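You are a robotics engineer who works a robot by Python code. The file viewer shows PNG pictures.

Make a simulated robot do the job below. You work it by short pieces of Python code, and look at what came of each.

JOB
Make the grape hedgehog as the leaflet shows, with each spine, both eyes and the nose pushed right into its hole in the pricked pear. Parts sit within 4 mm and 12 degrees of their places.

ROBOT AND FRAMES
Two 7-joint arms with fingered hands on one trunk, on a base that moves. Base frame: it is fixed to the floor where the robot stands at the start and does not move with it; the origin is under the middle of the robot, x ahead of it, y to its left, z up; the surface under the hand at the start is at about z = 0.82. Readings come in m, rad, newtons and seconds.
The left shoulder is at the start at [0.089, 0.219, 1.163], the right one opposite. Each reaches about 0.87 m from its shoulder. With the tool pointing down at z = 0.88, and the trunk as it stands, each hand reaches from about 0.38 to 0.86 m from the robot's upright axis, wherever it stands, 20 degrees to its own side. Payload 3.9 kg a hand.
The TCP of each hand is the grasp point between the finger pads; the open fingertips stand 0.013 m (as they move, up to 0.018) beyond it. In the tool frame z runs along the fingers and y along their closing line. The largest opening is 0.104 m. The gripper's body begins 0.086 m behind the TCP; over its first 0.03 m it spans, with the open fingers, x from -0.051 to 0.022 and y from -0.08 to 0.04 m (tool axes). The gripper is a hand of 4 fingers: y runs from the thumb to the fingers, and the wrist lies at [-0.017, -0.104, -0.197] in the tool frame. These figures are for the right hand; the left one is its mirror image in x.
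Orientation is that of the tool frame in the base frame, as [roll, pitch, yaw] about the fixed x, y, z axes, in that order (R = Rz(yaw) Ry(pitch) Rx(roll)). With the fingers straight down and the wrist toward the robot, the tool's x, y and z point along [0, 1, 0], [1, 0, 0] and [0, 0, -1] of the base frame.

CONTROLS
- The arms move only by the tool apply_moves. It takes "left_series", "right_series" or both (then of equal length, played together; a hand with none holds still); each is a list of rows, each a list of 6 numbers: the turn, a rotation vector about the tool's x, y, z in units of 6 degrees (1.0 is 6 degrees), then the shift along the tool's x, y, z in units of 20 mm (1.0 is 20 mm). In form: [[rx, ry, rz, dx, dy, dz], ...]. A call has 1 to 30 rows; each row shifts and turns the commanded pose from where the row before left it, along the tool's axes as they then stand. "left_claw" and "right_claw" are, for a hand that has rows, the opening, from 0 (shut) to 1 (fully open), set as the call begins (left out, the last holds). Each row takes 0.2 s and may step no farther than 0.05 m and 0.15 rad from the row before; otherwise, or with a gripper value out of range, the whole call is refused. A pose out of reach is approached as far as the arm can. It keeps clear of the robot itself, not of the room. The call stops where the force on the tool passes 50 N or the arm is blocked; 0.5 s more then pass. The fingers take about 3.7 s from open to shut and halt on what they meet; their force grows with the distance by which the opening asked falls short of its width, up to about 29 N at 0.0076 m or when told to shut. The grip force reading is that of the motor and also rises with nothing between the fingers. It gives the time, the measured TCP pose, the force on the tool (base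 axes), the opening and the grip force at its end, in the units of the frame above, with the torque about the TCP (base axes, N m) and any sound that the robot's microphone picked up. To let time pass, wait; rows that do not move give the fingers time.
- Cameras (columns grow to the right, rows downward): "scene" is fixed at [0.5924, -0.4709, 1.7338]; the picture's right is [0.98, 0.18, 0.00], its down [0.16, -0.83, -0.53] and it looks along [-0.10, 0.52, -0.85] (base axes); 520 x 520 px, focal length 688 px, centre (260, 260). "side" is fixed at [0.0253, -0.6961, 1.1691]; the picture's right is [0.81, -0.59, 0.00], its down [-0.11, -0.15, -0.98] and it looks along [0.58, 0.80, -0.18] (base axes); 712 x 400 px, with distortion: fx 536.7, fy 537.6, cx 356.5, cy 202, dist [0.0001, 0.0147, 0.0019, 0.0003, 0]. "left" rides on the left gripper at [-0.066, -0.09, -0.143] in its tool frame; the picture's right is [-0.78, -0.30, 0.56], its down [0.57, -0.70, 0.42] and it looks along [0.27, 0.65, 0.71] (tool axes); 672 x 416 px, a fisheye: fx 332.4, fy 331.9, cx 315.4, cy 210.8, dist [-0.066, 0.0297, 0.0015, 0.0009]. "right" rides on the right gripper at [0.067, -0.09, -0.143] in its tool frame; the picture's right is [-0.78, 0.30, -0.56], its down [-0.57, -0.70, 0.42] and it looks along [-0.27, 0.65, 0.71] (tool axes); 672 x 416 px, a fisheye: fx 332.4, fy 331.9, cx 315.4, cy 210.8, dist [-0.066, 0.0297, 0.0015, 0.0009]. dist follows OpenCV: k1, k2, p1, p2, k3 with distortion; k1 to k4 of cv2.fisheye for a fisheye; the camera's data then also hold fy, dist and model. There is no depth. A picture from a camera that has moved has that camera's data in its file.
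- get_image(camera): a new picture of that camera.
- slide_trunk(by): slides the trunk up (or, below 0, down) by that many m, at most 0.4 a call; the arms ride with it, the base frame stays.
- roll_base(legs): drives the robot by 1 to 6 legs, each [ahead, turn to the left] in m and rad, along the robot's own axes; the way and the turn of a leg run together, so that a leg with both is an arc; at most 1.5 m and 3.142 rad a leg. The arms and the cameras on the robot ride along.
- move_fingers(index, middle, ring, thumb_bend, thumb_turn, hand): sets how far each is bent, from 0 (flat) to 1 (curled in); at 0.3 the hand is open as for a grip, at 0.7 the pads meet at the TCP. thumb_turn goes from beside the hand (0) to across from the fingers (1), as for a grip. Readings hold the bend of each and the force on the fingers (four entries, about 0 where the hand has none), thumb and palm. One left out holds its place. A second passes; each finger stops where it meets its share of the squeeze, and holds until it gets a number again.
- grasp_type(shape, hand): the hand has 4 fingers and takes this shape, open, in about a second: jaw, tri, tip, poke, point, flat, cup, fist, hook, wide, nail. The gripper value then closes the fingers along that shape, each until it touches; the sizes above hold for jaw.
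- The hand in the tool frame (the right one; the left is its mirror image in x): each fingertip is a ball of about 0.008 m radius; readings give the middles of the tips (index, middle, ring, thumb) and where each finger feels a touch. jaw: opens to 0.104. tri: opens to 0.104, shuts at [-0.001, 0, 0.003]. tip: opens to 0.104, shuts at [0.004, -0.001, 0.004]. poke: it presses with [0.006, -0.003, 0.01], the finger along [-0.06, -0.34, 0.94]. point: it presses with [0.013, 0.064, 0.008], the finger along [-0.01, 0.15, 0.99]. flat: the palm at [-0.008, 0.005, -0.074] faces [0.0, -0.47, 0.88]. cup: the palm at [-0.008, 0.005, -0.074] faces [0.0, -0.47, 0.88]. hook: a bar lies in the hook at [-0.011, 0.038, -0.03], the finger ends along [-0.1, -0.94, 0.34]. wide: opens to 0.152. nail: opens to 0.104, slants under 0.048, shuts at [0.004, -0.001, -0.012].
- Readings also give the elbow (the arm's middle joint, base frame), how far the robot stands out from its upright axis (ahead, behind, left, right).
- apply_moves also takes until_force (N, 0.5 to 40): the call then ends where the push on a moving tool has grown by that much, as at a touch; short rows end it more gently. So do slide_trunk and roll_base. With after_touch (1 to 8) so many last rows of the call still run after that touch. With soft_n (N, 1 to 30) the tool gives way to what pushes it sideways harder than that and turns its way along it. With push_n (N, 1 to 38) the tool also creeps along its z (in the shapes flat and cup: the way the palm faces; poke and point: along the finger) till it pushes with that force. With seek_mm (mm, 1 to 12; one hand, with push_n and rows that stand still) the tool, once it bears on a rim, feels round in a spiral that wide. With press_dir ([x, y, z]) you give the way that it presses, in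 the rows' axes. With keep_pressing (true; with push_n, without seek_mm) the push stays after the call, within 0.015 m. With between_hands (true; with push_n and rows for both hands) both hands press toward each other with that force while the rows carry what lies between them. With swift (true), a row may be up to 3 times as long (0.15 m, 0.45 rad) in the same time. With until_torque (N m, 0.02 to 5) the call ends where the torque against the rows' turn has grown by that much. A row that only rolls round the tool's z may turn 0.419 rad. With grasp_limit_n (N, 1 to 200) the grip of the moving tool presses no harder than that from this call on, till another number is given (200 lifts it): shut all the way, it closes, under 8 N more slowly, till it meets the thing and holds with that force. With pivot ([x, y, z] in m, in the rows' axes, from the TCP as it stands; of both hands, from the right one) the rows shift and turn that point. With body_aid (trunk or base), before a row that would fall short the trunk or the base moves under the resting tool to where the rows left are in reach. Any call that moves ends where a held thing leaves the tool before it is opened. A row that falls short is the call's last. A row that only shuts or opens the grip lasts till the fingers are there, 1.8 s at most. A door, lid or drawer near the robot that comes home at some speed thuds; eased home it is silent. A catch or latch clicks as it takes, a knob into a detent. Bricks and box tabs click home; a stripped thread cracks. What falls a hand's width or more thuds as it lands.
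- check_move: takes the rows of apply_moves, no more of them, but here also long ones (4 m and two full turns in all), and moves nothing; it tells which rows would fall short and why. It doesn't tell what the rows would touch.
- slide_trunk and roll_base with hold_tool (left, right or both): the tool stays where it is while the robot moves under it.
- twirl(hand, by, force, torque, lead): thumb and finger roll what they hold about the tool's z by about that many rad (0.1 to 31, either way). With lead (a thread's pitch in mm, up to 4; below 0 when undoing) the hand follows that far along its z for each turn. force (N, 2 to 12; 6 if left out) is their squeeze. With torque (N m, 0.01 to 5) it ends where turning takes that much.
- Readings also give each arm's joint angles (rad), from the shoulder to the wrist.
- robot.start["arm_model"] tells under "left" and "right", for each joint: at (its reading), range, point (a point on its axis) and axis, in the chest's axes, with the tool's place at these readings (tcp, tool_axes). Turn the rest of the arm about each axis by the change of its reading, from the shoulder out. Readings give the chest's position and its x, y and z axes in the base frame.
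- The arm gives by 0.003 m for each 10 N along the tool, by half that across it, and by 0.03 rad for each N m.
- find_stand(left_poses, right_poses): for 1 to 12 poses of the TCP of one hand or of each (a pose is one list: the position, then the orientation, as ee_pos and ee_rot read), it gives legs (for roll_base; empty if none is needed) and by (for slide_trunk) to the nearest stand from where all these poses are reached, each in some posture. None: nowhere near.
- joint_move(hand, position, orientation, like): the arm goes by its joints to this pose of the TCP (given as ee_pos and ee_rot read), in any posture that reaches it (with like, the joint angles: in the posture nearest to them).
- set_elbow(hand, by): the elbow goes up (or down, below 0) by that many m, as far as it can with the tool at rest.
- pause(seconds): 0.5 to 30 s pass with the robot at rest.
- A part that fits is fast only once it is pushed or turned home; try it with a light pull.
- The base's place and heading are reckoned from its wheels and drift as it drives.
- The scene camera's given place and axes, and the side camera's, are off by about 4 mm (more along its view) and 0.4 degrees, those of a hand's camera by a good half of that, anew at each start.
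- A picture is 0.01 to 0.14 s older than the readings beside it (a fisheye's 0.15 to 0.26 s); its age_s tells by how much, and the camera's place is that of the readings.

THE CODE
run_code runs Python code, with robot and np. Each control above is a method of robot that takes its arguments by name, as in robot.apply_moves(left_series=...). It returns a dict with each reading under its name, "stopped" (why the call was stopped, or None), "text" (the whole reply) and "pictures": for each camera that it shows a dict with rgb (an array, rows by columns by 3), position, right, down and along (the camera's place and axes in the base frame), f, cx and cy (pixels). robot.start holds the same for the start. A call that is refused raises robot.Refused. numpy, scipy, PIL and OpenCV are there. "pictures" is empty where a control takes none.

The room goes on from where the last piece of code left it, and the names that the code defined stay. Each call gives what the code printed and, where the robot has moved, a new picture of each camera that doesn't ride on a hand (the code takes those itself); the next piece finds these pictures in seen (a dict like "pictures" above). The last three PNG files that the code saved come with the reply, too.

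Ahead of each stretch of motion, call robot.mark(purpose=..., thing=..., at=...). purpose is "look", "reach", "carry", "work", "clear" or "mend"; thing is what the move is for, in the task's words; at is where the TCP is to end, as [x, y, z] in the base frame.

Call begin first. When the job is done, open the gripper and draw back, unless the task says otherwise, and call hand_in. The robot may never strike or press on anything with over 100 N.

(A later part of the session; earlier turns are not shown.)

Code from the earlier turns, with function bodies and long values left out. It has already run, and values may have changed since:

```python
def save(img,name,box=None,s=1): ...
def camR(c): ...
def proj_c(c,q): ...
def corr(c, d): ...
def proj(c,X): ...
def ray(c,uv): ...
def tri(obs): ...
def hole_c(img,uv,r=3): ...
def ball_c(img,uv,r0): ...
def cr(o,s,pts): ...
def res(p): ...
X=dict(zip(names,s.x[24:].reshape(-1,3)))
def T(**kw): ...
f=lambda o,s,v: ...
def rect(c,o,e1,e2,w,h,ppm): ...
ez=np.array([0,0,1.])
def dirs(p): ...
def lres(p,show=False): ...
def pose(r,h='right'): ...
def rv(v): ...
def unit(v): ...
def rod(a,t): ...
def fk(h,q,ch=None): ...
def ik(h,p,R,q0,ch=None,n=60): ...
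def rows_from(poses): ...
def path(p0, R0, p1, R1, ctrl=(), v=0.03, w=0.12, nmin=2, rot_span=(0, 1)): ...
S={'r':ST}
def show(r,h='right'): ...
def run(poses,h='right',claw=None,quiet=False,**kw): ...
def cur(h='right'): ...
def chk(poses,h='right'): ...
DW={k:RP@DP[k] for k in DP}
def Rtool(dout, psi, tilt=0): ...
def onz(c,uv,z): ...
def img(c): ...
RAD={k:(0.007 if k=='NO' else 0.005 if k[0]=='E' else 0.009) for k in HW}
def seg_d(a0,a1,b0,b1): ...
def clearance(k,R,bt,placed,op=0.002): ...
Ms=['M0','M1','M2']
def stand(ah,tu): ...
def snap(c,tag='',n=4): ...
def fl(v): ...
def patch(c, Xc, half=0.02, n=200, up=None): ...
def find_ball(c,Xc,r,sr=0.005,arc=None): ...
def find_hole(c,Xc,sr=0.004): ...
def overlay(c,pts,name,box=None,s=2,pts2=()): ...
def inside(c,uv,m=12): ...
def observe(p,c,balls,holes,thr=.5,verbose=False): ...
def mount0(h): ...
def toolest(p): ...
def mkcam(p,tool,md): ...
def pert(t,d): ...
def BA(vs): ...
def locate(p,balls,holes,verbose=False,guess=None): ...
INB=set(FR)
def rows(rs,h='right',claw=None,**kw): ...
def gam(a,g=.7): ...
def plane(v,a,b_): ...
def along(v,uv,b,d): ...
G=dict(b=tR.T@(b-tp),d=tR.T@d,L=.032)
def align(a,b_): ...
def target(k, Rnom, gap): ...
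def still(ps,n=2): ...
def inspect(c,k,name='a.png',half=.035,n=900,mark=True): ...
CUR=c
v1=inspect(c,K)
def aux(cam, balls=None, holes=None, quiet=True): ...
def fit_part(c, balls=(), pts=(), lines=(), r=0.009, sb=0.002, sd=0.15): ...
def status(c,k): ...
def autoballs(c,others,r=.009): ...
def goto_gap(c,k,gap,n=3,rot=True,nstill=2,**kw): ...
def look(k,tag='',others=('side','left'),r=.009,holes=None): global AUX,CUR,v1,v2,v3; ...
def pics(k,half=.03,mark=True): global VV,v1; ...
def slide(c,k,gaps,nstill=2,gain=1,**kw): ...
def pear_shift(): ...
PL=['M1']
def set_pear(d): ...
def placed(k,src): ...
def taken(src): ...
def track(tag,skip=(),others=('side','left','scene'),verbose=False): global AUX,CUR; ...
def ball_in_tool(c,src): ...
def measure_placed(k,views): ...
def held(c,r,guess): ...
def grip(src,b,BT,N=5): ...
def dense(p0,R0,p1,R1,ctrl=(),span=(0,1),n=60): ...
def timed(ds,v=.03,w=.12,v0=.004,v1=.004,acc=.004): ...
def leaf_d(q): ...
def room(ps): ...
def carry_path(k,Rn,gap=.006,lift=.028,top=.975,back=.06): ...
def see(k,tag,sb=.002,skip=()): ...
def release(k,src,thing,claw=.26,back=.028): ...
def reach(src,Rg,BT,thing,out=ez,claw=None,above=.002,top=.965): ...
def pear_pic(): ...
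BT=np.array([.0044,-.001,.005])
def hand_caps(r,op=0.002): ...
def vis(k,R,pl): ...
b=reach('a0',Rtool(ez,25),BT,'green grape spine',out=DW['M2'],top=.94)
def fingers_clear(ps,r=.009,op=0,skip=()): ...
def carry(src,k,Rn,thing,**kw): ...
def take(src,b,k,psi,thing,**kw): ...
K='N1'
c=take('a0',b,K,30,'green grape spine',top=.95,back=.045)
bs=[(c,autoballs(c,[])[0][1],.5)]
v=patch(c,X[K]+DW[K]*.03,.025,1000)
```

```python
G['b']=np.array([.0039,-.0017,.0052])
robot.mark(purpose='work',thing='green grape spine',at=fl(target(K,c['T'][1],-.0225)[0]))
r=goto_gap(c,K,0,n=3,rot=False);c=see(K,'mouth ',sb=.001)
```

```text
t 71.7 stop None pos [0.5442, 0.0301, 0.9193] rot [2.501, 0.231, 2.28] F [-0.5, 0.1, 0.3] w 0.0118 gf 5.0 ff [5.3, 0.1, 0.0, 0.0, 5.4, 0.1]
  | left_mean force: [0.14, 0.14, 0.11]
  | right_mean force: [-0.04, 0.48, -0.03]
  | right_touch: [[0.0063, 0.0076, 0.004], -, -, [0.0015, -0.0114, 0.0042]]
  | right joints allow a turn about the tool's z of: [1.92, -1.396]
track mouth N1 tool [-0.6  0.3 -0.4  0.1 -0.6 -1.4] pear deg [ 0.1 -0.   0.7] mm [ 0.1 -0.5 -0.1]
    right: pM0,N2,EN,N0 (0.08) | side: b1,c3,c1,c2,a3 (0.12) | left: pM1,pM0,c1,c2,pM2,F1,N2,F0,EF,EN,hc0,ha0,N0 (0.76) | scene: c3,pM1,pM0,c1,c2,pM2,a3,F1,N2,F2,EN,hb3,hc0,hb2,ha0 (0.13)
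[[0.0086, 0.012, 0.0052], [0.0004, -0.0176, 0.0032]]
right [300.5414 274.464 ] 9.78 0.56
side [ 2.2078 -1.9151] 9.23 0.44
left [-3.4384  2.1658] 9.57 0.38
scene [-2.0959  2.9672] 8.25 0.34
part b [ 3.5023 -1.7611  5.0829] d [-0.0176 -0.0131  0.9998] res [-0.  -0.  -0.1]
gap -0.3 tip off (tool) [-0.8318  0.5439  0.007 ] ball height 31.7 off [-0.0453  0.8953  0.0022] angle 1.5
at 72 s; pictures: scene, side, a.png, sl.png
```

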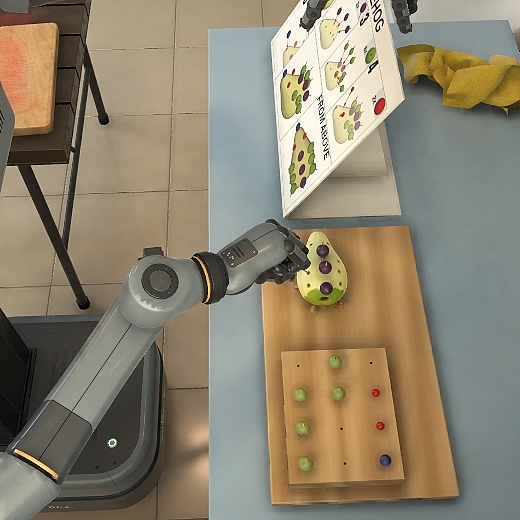

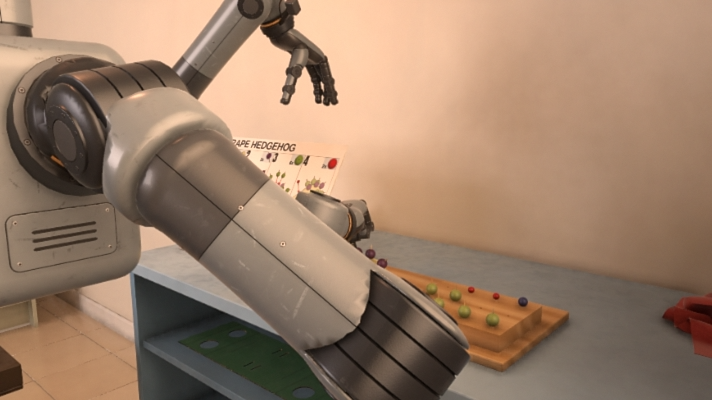

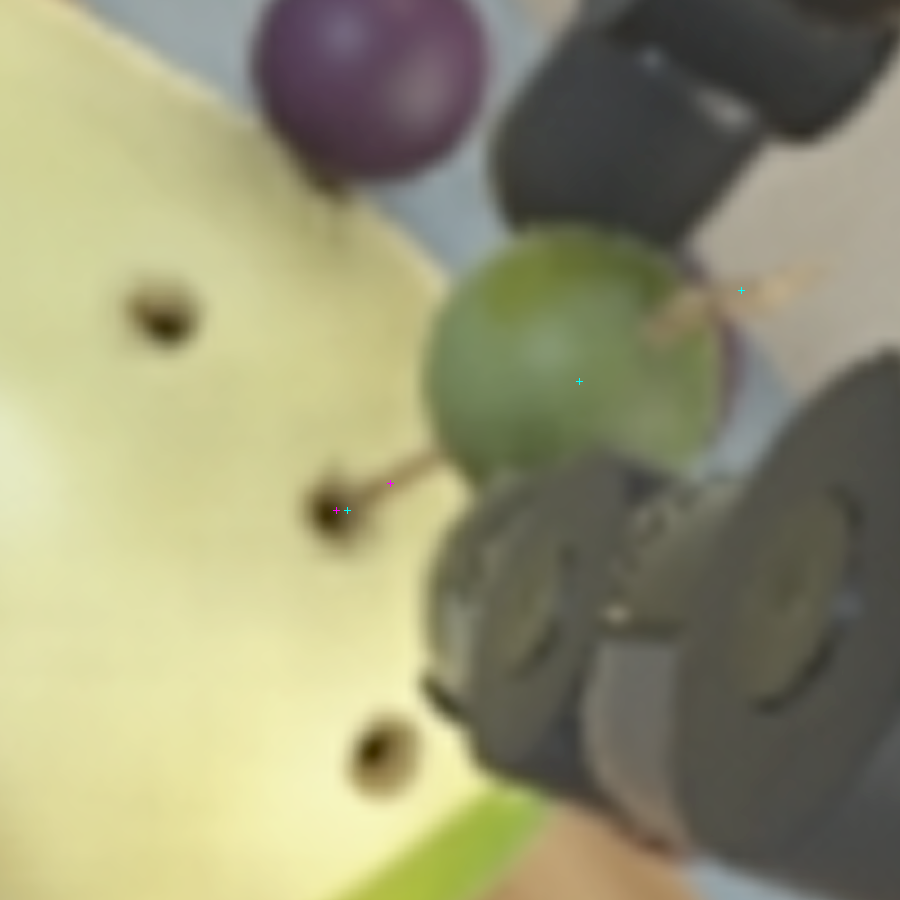

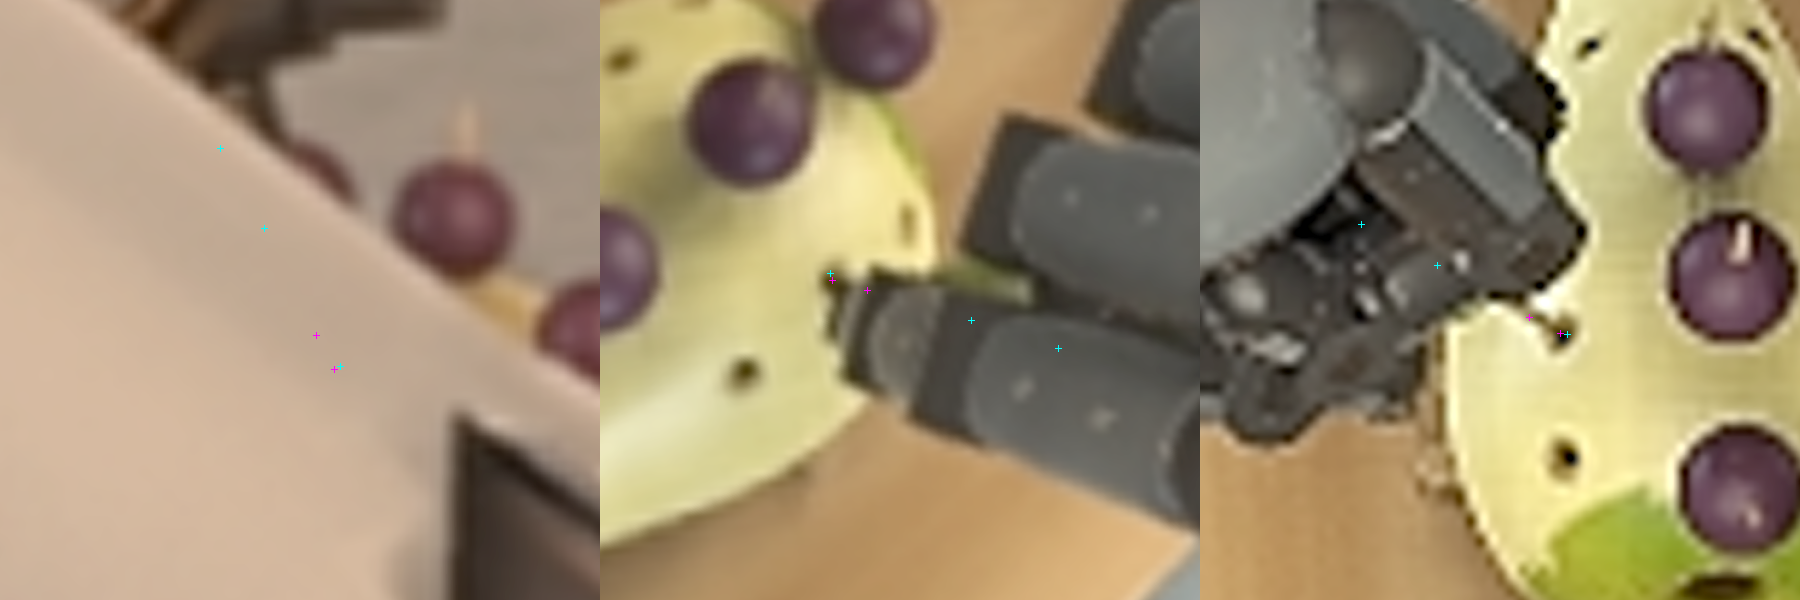

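```python
def autoballs(c,others,r=.009):
    tp,tR=c['T'];b=tp+tR@G['b'];o=[]
    q,rr,ok=find_ball(c,b,r,sr=.004,arc=(160,390));print('ball: right',np.round(q,1),round(rr*1000,2),round(ok,2),end='; ');o.append((c,q,.15 if ok>.6 and abs(rr-r)<.0005 else 1.5))
    for v in others:
        q,rr,ok=find_ball(v,b,r,sr=.004);e=q-proj(v,b)[0]
        if ok>.5 and np.linalg.norm(e)<1.8: o.append((v,q,.4 if v['cam']=='left' else .7));print(v['cam'],np.round(e,1),round(ok,2),end='; ')
    print();return o
G['b']=np.array([.0039,-.0017,.0052])
r=slide(c,K,[-1.5,-4.5,-9,-13,-17,-20,-22,-23.2,-23.8],until_force=2.5)
c=see(K,'home ',sb=.001)
```

```text
t 74.1 stop None pos [0.5566, 0.0322, 0.9009] rot [2.503, 0.228, 2.282] F [0.1, 0.2, 1.5] w 0.0111 gf 4.9 ff [6.0, 0.0, 0.0, 0.0, 5.2, 0.0]
  | left_mean force: [0.01, 0.22, -0.04]
  | right_mean force: [0.14, 0.02, 1.3]
  | right_touch: [[0.0064, 0.0075, 0.0052], -, -, [0.0002, -0.0111, 0.0041]]
  | right joints allow a turn about the tool's z of: [1.745, -3.84]
track home N1 tool [ 0.2  0.7 -0.9 -0.2  0.6 -0.4] pear deg [-0.1 -0.1  1. ] mm [ 0.4  0.  -0.6]
    right: pM0,EN,N0 (0.24) | side: b1,c3,pM1,c1,c2,pM2,a3,b0,N2 (0.12) | left: pM1,pM0,c1,c2,pM2,b0,F1,F0,EF,EN,hc0,hb2,ha0 (0.76) | scene: c3,pM1,pM0,c1,c2,pM2,a3,F1,N2,F2,hb3,hc0,hb2,ha0 (0.14)
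[[0.0078, 0.0114, 0.0044], [-0.0008, -0.017, 0.0028]]
ball: right [300.5 274.8] 9.26 0.73; 
part b [ 3.4081 -1.9051  5.1377] d [-0.0176 -0.0131  0.9998] res [-0.  -0.  -0.1]
gap -22.3 tip off (tool) [-0.698  -1.1454  0.0015] ball height 9.7 off [ 0.1033 -0.8285 -0.0034] angle 1.5
at 74 s; pictures: scene, side, a.png, sl.png
```

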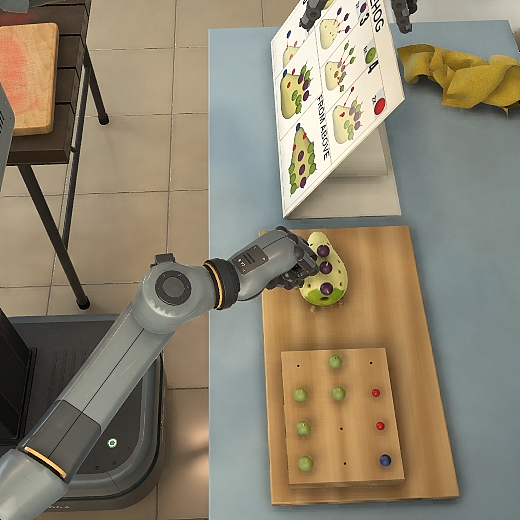

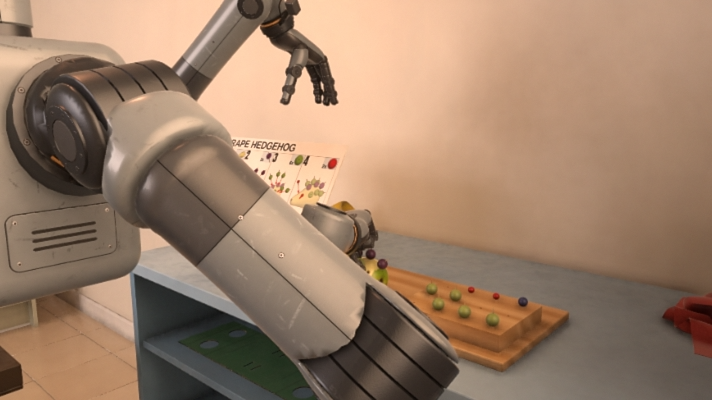

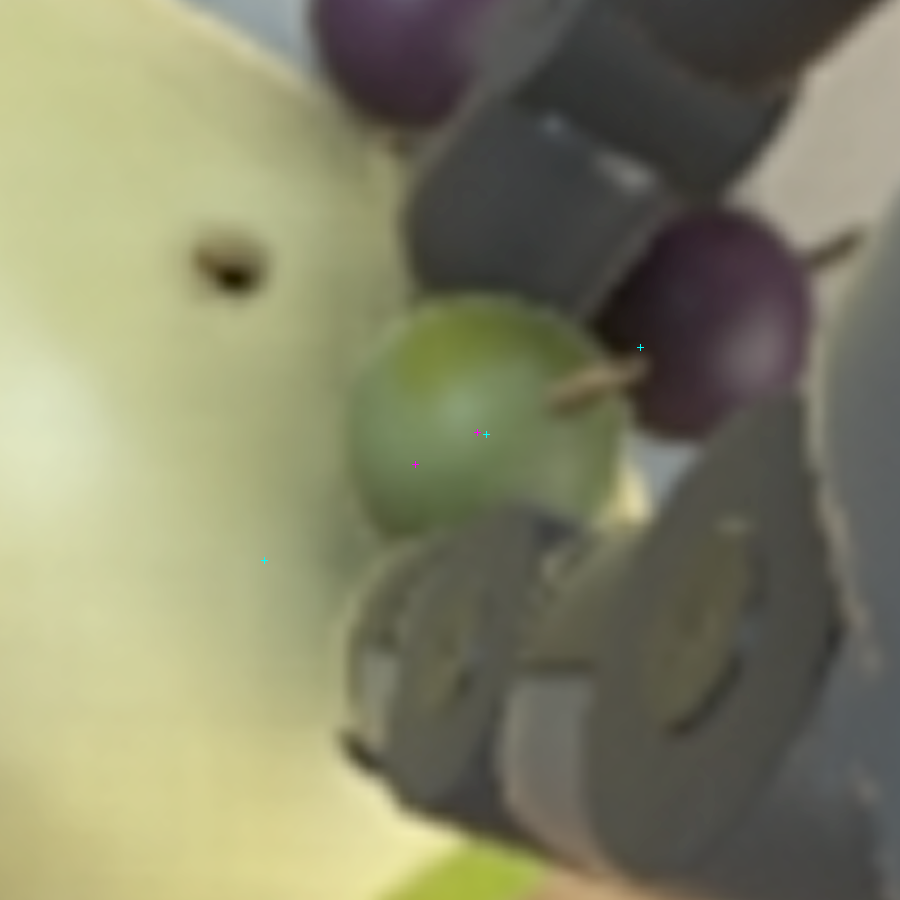

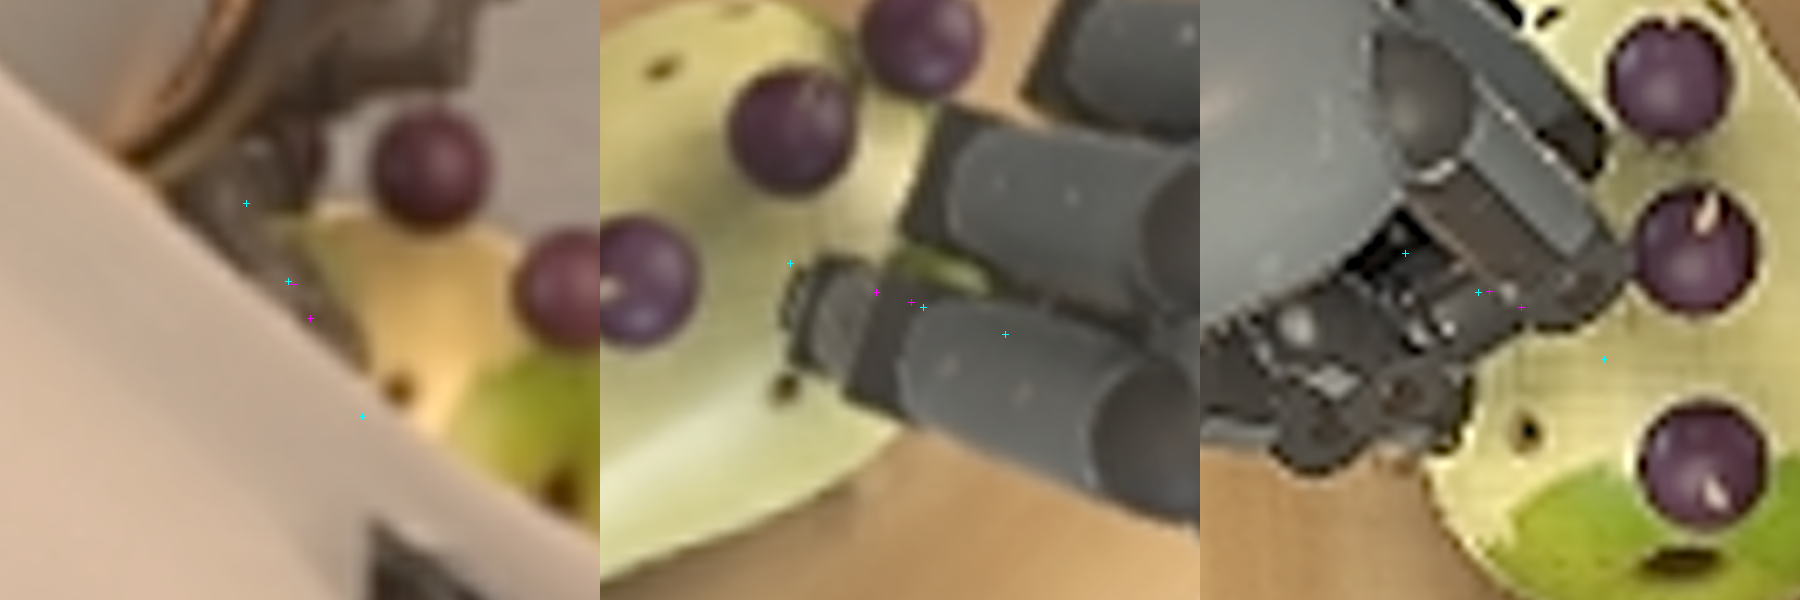

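```python
def release(k,src,thing,claw=.2,back=.028,dy=-.001):
    tp,tR=CUR['T'];p1=tp+DW[k]*back+tR[:,1]*dy
    ps=[(tp,tR)]*2+timed(dense(tp+tR[:,1]*dy,tR,p1,tR,n=5),v0=.003,v1=.009)[1:]
    print('release clearance',round(1000*fingers_clear(ps,.009,claw*.052-.006),1))
    robot.mark(purpose='clear',thing=thing,at=fl(p1))
    r=run(ps,claw=claw);print(r['right_fingertips']);CUR['T']=(p1,tR);placed(k,src)
print([round(1000*fingers_clear([CUR['T']],.009,op),1) for op in (0,.003,.0045,.006)])
release('N1','a0','green grape spine')
b=reach('a1',Rtool(ez,0),BT,'green grape spine',out=DW['N1'],top=.95,claw=.27)
measure_placed('N1',AUX+[CUR])
```

```text
[np.float64(9.0), np.float64(7.7), np.float64(6.7), np.float64(5.7)]
release clearance 6.8
t 76.4 stop None pos [0.5408, 0.0258, 0.9215] rot [2.503, 0.228, 2.281] F [0.2, 0.6, 0.7] w 0.019 gf 0.1 ff [0.0, 0.1, 0.1, 0.1, 0.0, 0.0]
  | right joints allow a turn about the tool's z of: [1.92, -1.396]
[[0.0074, 0.0177, 0.0051], [-0.0114, -0.0029, -0.0455], [-0.03, -0.007, -0.0547], [-0.0005, -0.0196, 0.003]]
16 leaflet 128 left hand 223 board 30 every row is in reach
t 79.9 stop None pos [0.5819, -0.1391, 0.8751] rot [3.138, 0.0, 1.795] F [0.1, -0.2, 0.2] w 0.0238 gf 0.0 ff [0.1, 0.0, 0.0, 0.0, 0.0, 0.0]
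  | left_mean force: [0.29, -0.09, -0.35]
  | right_mean force: [0.54, 0.41, -0.09]
  | right joints allow a turn about the tool's z of: [1.92, -4.014]
elbow [0.2655, -0.459, 1.0992] [0.328, 1.401, -0.654, 2.286, 0.66, -1.061, 1.105]
track at a1 tool [-0.1  0.4  0.9 -0.4 -0.7 -0.2] pear deg [0.2 0.  0.9] mm [ 0.2  0.  -0.2]
    right: pM1,c1,pM2,a3,b0,N2,ha0,hc0,EN (0.16) | side: c3,c2,a3,N2,EN (0.16) | left: pM1,pM0,c1,c2,pM2,b0,F1,ha0,F0,EF,hc0,EN,N0 (0.74) | scene: c3,pM1,pM0,c1,c2,pM2,a3,F1,N2,F2,hb2,hb3,hc0,EN (0.13)
ball in tool [ 3.85 -2.12  5.74] map [ 3.88 -2.13  5.76] 0.8
N1 ['side', 'left', 'scene', 'right'] height 9.9 lateral [ 0.1 -0.8 -0.6] res [-0.1 -0.1 -0.1  0.  -0.1  0.1  0.1 -0. ]
at 80 s; pictures: scene, side, a.png, pear.png
```

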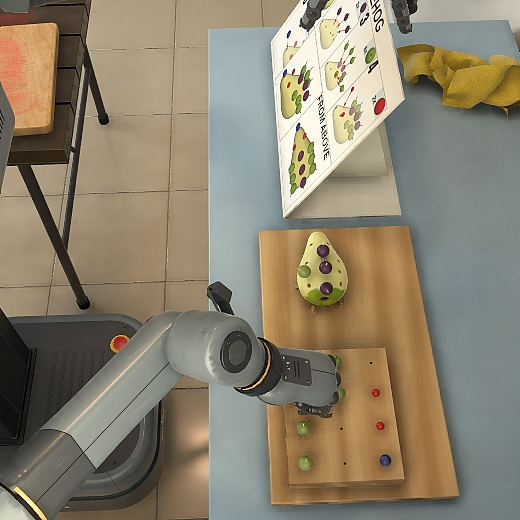

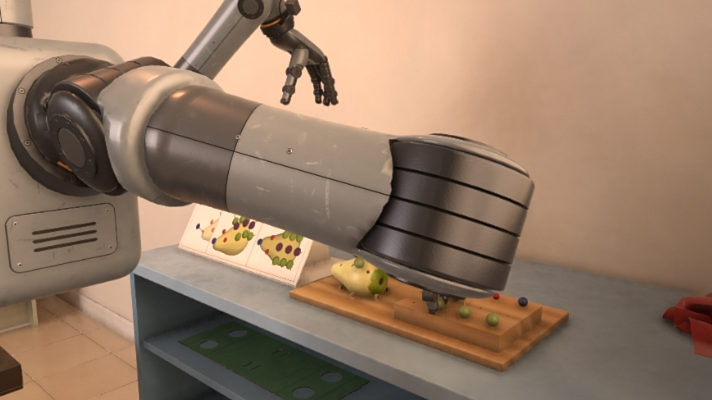

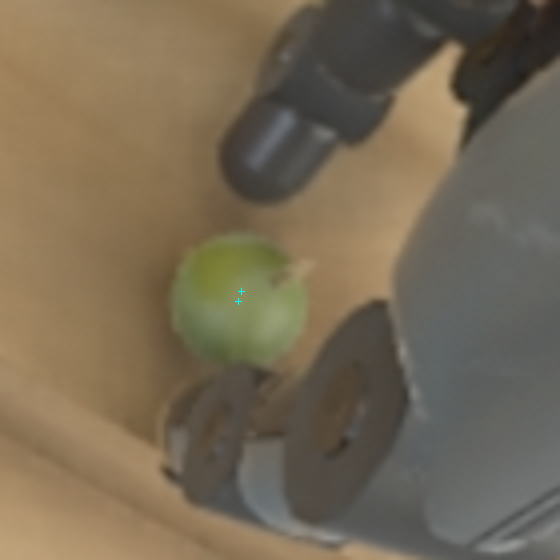

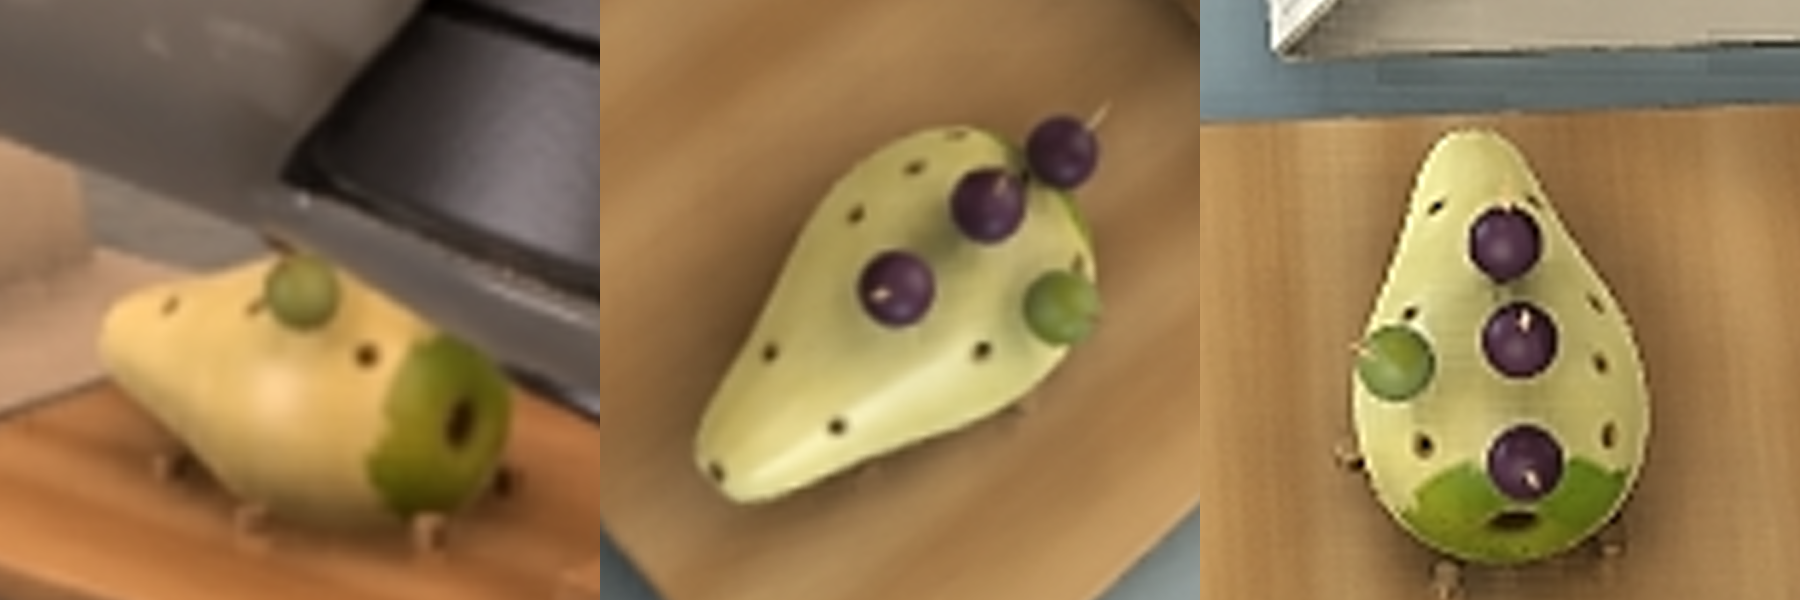

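```python
K='N2'
G.update(b=BT.copy(),d=np.array([0,0,1.]))
print([(psi,round(1000*fingers_clear([target(K,Rtool(DW[K],psi),-.023)],.009,.004),1)) for psi in(-15,-10,-5,0,5)])
c=take('a1',b,K,-5,'green grape spine',top=.935,back=.04)
```

```text
[(-15, np.float64(2.8)), (-10, np.float64(4.1)), (-5, np.float64(5.5)), (0, np.float64(5.4)), (5, np.float64(4.0))]
t 81.3 stop None pos [0.5802, -0.1413, 0.8741] rot [3.138, 0.0, 1.795] F [0.4, 0.1, 0.6] w 0.0093 gf 4.7 ff [5.8, 0.0, 0.0, 0.0, 5.6, 0.0]
  | left_mean force: [0.26, 0.13, 0.14]
  | right_mean force: [0.12, 0.08, 0.57]
  | right_touch: [[0.0072, 0.0087, 0.0055], -, -, [0.0009, -0.0098, 0.0039]]
  | right joints allow a turn about the tool's z of: [1.92, -4.014]
track grip a1 tool [ 0.1 -0.6  0.7 -0.  -0.  -0.1] pear deg [0.2 0.  1. ] mm [ 0.5 -0.2  0.1]
    right: pM1,c1,pN1,pM2,a3,b0,N2,ha0,hc0,EN (0.15)
held px [299.4787 272.699 ] b [ 4.47 -1.14  5.12] 0.8 tips [[0.0076, 0.013, 0.0057], [-0.001, -0.017, 0.003]]
18 leaflet 173 left hand 289 board 28 pick to others 13 every row is in reach
fingers clear 24.4
t 85.3 stop None pos [0.547, -0.0093, 0.9037] rot [2.228, -0.45, 2.205] F [0.7, 0.3, 0.3] w 0.0093 gf 4.9 ff [5.9, 0.0, 0.0, 0.1, 5.9, 0.0]
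  | left_mean force: [0.23, 0.16, -0.01]
  | right_mean force: [0.16, -0.07, -0.23]
  | right_touch: [[0.0069, 0.0076, 0.0052], -, -, [0.0004, -0.0101, 0.0032]]
  | right joints allow a turn about the tool's z of: [1.222, -5.061]
elbow [0.096, -0.3423, 0.9009] [-0.311, 0.513, -0.386, 2.119, -0.475, -0.08, 1.267]
track pre N2 tool [-0.4 -0.1 -1.3 -0.2 -0.3 -1.6] pear deg [ 0.3 -0.1  0.9] mm [ 0.2  0.  -0.2]
    right: pM1,pM0,pN1,b0,EN,ha0,N0 (0.12) | side: b1,c3,c1,c2,a3,b0 (0.12) | left: pM1,pM0,c1,c2,pM2,F1,F0,EF,EN,hc0,N0 (0.75) | scene: c3,pM1,pM0,c1,pN1,c2,pM2,a3,F1,ha1,F2,EN,hb3,hc0,hb2,ha0 (0.15)
[[0.0076, 0.013, 0.0057], [-0.001, -0.017, 0.003]]
ball: right [299.8 272.1] 9.17 0.88; 
part b [ 4.4866 -0.8152  4.924 ] d [0. 0. 1.] res [ 0. -0. -0.]
gap 5.8 tip off (tool) [ 0.3928  0.2966 -0.0003] ball height 37.8 off [ 0.3967  0.3195 -0.0003] angle 0.0
at 85 s; pictures: scene, side, a.png, sl.png
```

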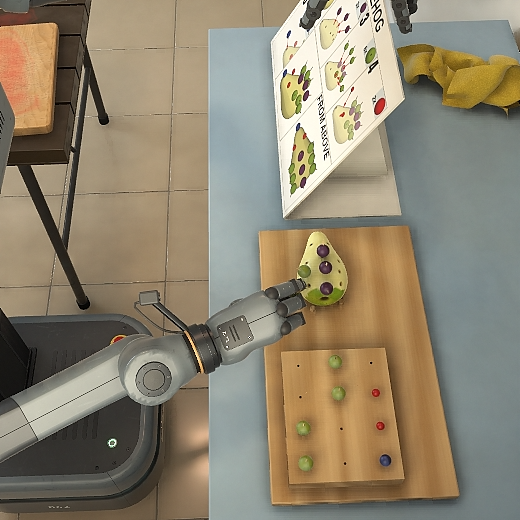

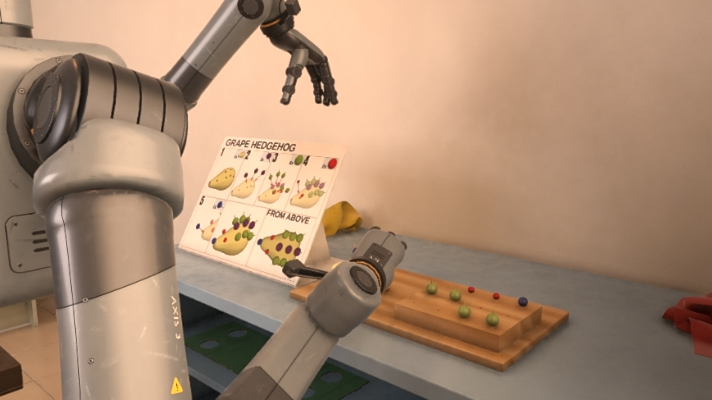

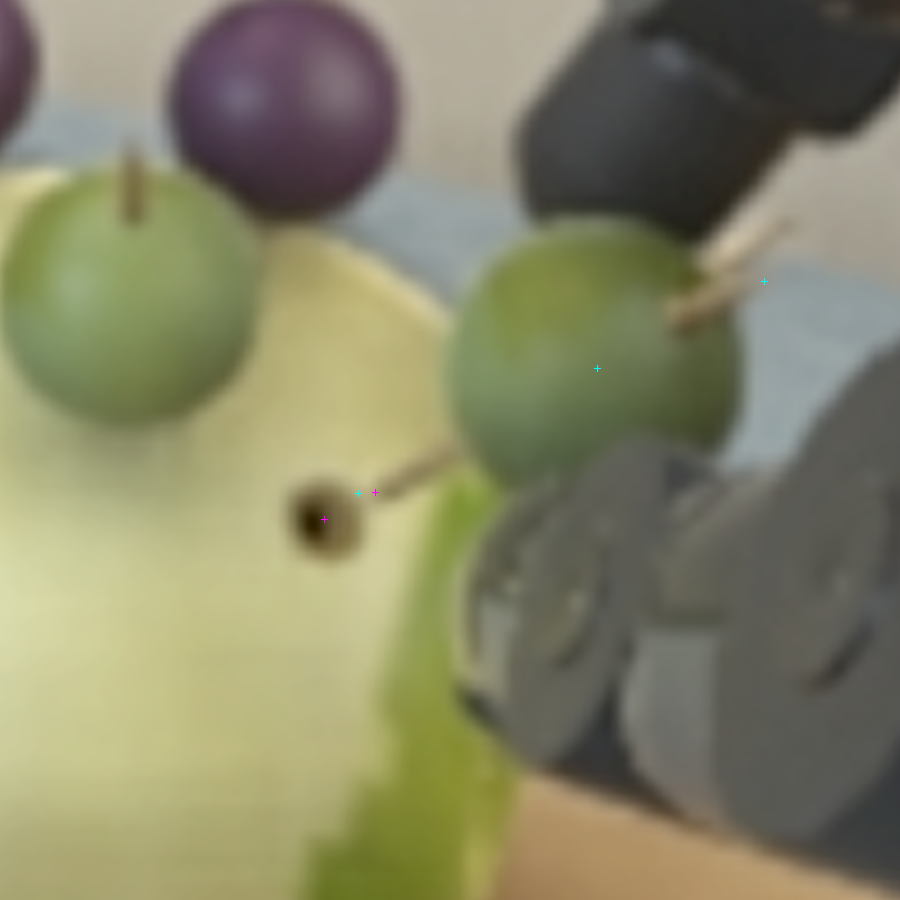

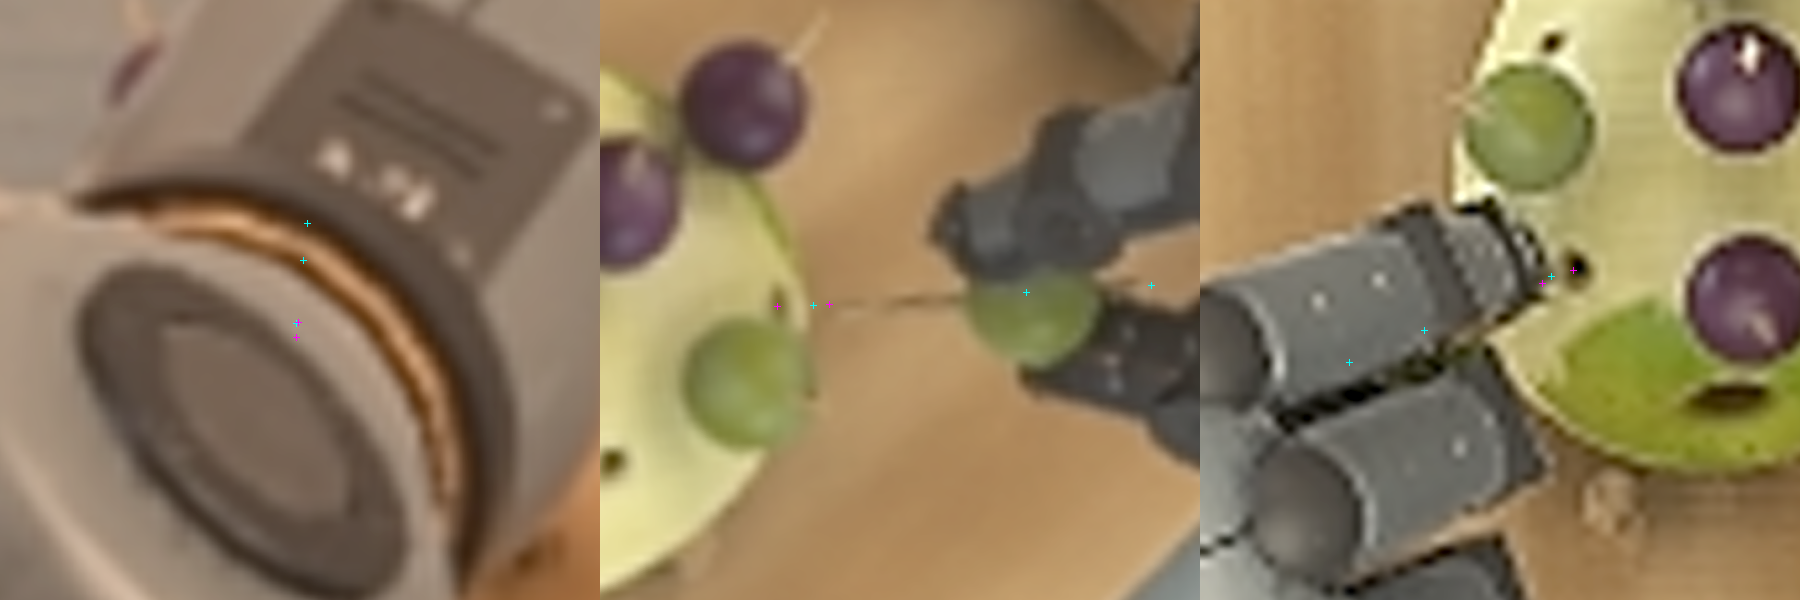

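```python
fit_part(c,autoballs(c,AUX),[],[(v1,(390,489),.3),(v1,(440,459),.3),(v1,(720,302),.4),(VV[1],(280,303),.4),(VV[1],(340,299),.4)],sb=.001,sd=.04);status(c,K)
robot.mark(purpose='work',thing='green grape spine',at=fl(target(K,c['T'][1],-.0225)[0]))
r=goto_gap(c,K,0,n=3,rot=False);c=see(K,'mouth ',sb=.001);print(r['right_joint angles'])
```

```text
ball: right [299.9 272.1] 9.14 0.78; 
part b [ 4.4972 -0.9439  4.7399] d [-0.0124 -0.0218  0.9997] res [ 0.1 -0.2  0.1 -0.3  0.  -0.4 -0.1 -0.1]
gap 6.0 tip off (tool) [ 0.0062 -0.529   0.0004] ball height 38.0 off [ 0.4073  0.1909 -0.0002] angle 1.5
t 86.4 stop None pos [0.5515, -0.0055, 0.9008] rot [2.227, -0.448, 2.203] F [0.3, -0.1, 0.9] w 0.0096 gf 4.5 ff [6.2, 0.0, 0.1, 0.1, 6.4, 0.1]
  | left_mean force: [0.25, 0.06, -0.44]
  | right_mean force: [-0.01, 0.26, -0.15]
  | right_touch: [[0.0064, 0.0077, 0.0047], -, -, [0.0013, -0.0102, 0.0038]]
  | right joints allow a turn about the tool's z of: [1.222, -5.061]
track mouth N2 tool [-0.8 -0.3 -0.8 -0.6 -0.5 -1. ] pear deg [ 0.3 -0.1  0.9] mm [ 0.3  0.1 -0.2]
    right: pM1,pM0,pN1,b0,EN,ha0,N0 (0.10) | side: b1,c3,c1,c2,a3,b0 (0.11) | left: pM1,pM0,c1,pN1,c2,pM2,F1,F0,EF,EN,hc0,N0 (0.74) | scene: c3,pM1,pM0,c1,pN1,c2,pM2,a3,F1,ha1,F2,EN,hb3,hc0,hb2,ha0 (0.14)
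[[0.0076, 0.013, 0.0057], [0.0001, -0.0157, 0.0026]]
ball: right [299.2 272.1] 9.33 0.78; left [0.2 1.1] 0.51; 
part b [ 5.1946 -1.5071  4.1701] d [-0.0124 -0.0218  0.9997] res [-0.  -0.1 -0.2  0.7  0.8 -0.2]
gap 1.2 tip off (tool) [-0.2966 -0.2541  0.0006] ball height 33.1 off [ 0.1437  0.4661 -0.0005] angle 1.5
[-0.297, 0.501, -0.393, 2.101, -0.476, -0.08, 1.262]
at 86 s; pictures: scene, side, a.png, sl.png
```

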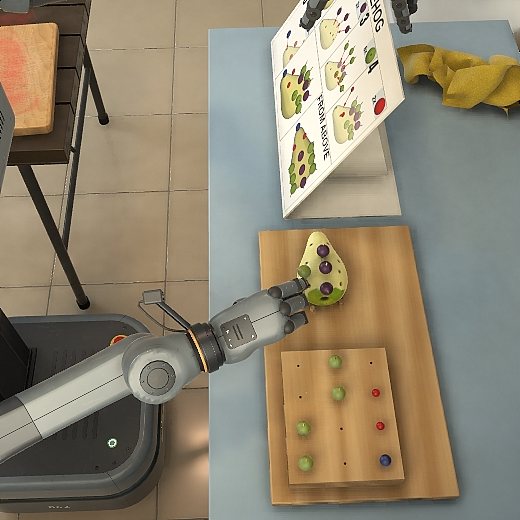

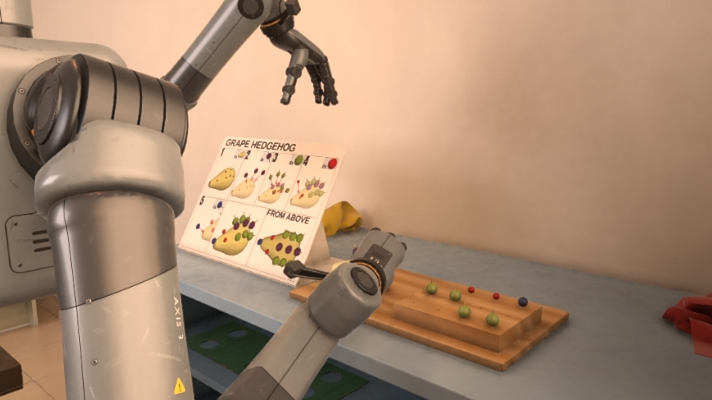

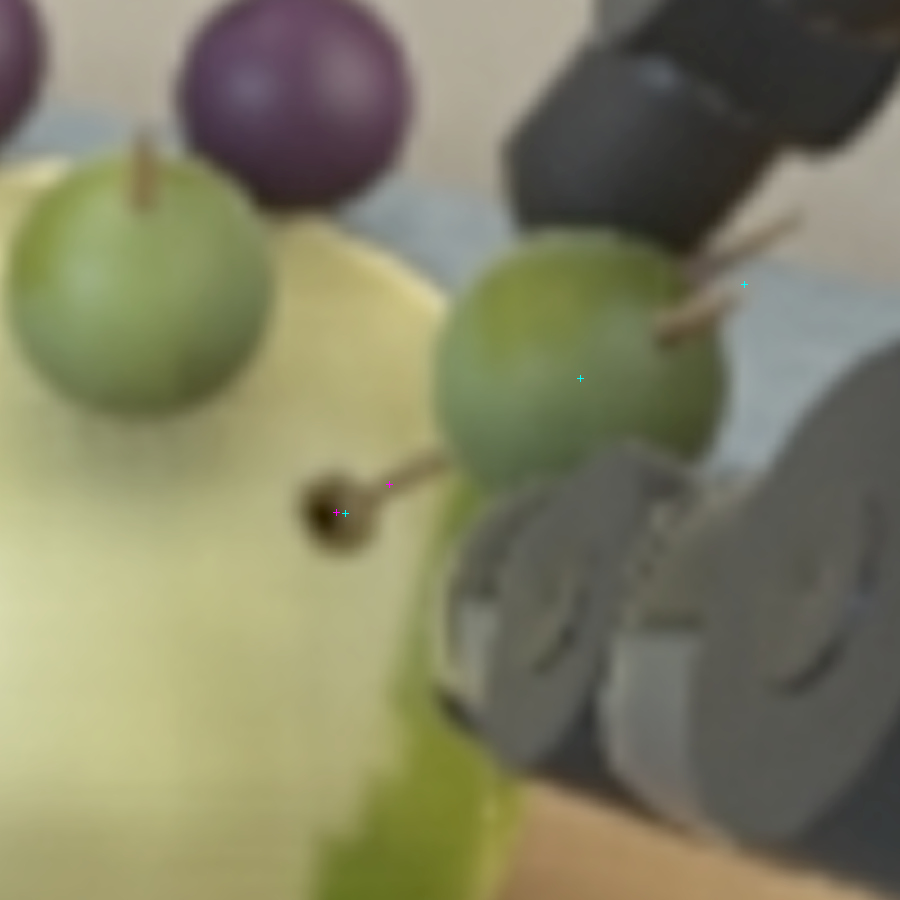

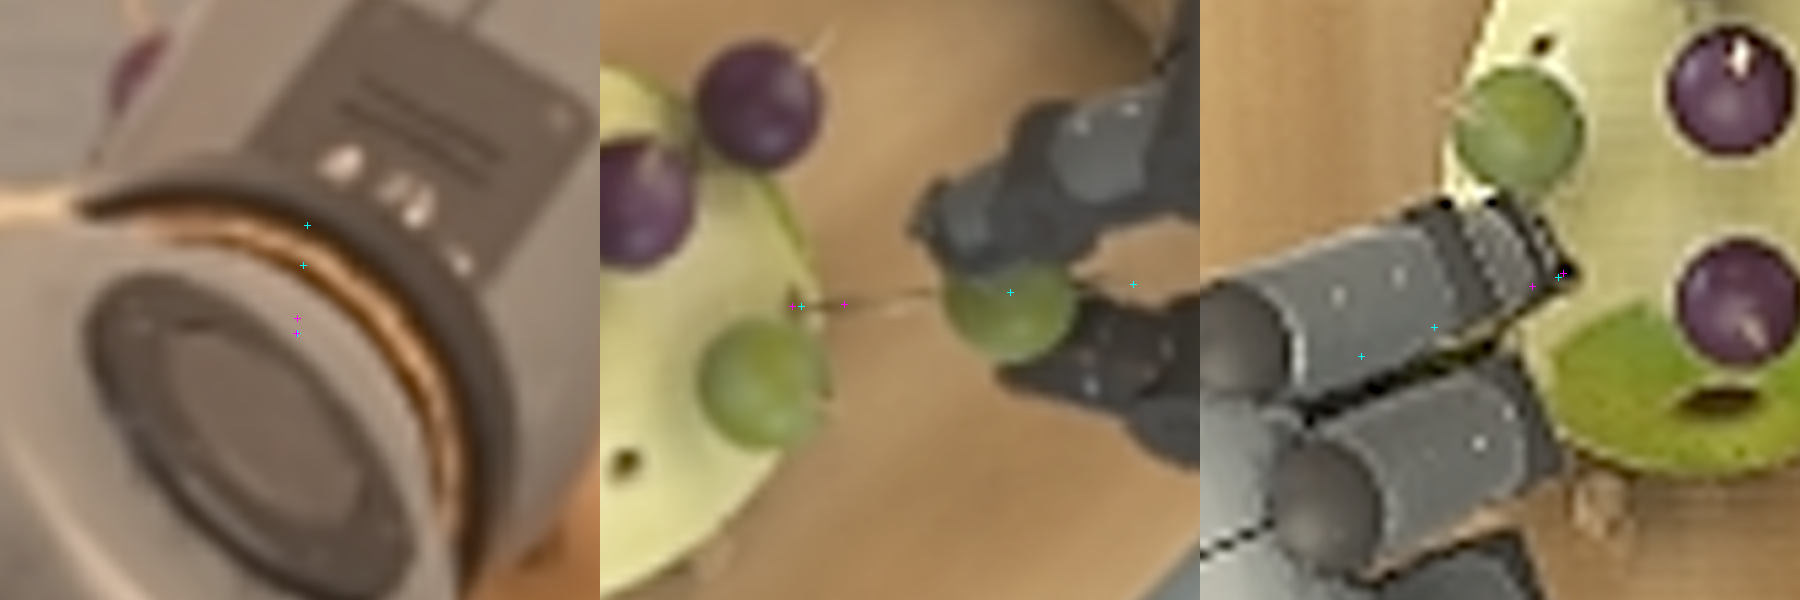

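```python
G['b']=np.array([.0048,-.0011,.0047])
r=slide(c,K,[-1.5,-4.5,-9,-13,-17,-20,-22,-23,-23.6],until_force=2.5)
c=see(K,'home ',sb=.001)
```

```text
t 88.8 stop None pos [0.5613, 0.01, 0.8874] rot [2.226, -0.448, 2.204] F [0.1, -1.0, 0.7] w 0.0097 gf 5.7 ff [6.2, 0.0, 0.0, 0.0, 6.3, 0.0]
  | left_mean force: [0.14, 0.11, -0.03]
  | right_mean force: [0.3, -0.25, 0.09]
  | right_touch: [[0.0064, 0.008, 0.005], -, -, [0.0022, -0.0098, 0.004]]
  | right joints allow a turn about the tool's z of: [1.047, -5.061]
track home N2 tool [ 0.   0.7 -1.7 -0.   0.3 -1. ] pear deg [ 0.3 -0.1  0.9] mm [-0.1  0.2  0. ]
    right: pM1,pM0,pN1,EN,N0 (0.13) | side: b1,c3,c1,c2,a3,EN (0.15) | left: pM1,pM0,c1,c2,pM2,F1,F0,EF,EN,hc0,N0 (0.72) | scene: c3,pM1,pM0,c1,c2,pM2,a3,F1,ha1,F2,EN,hb3,hc0,hb2,ha0 (0.15)
[[0.0076, 0.013, 0.0057], [0.0001, -0.0157, 0.0026]]
ball: right [299. 272.] 9.3 0.73; 
part b [ 5.0216 -1.0974  4.7863] d [-0.0124 -0.0218  0.9997] res [ 0. -0.  0.]
gap -23.1 tip off (tool) [ 0.2885 -0.6376  0.    ] ball height 8.9 off [ 0.6889  0.0623 -0.0001] angle 1.4
at 89 s; pictures: scene, side, a.png, sl.png
```

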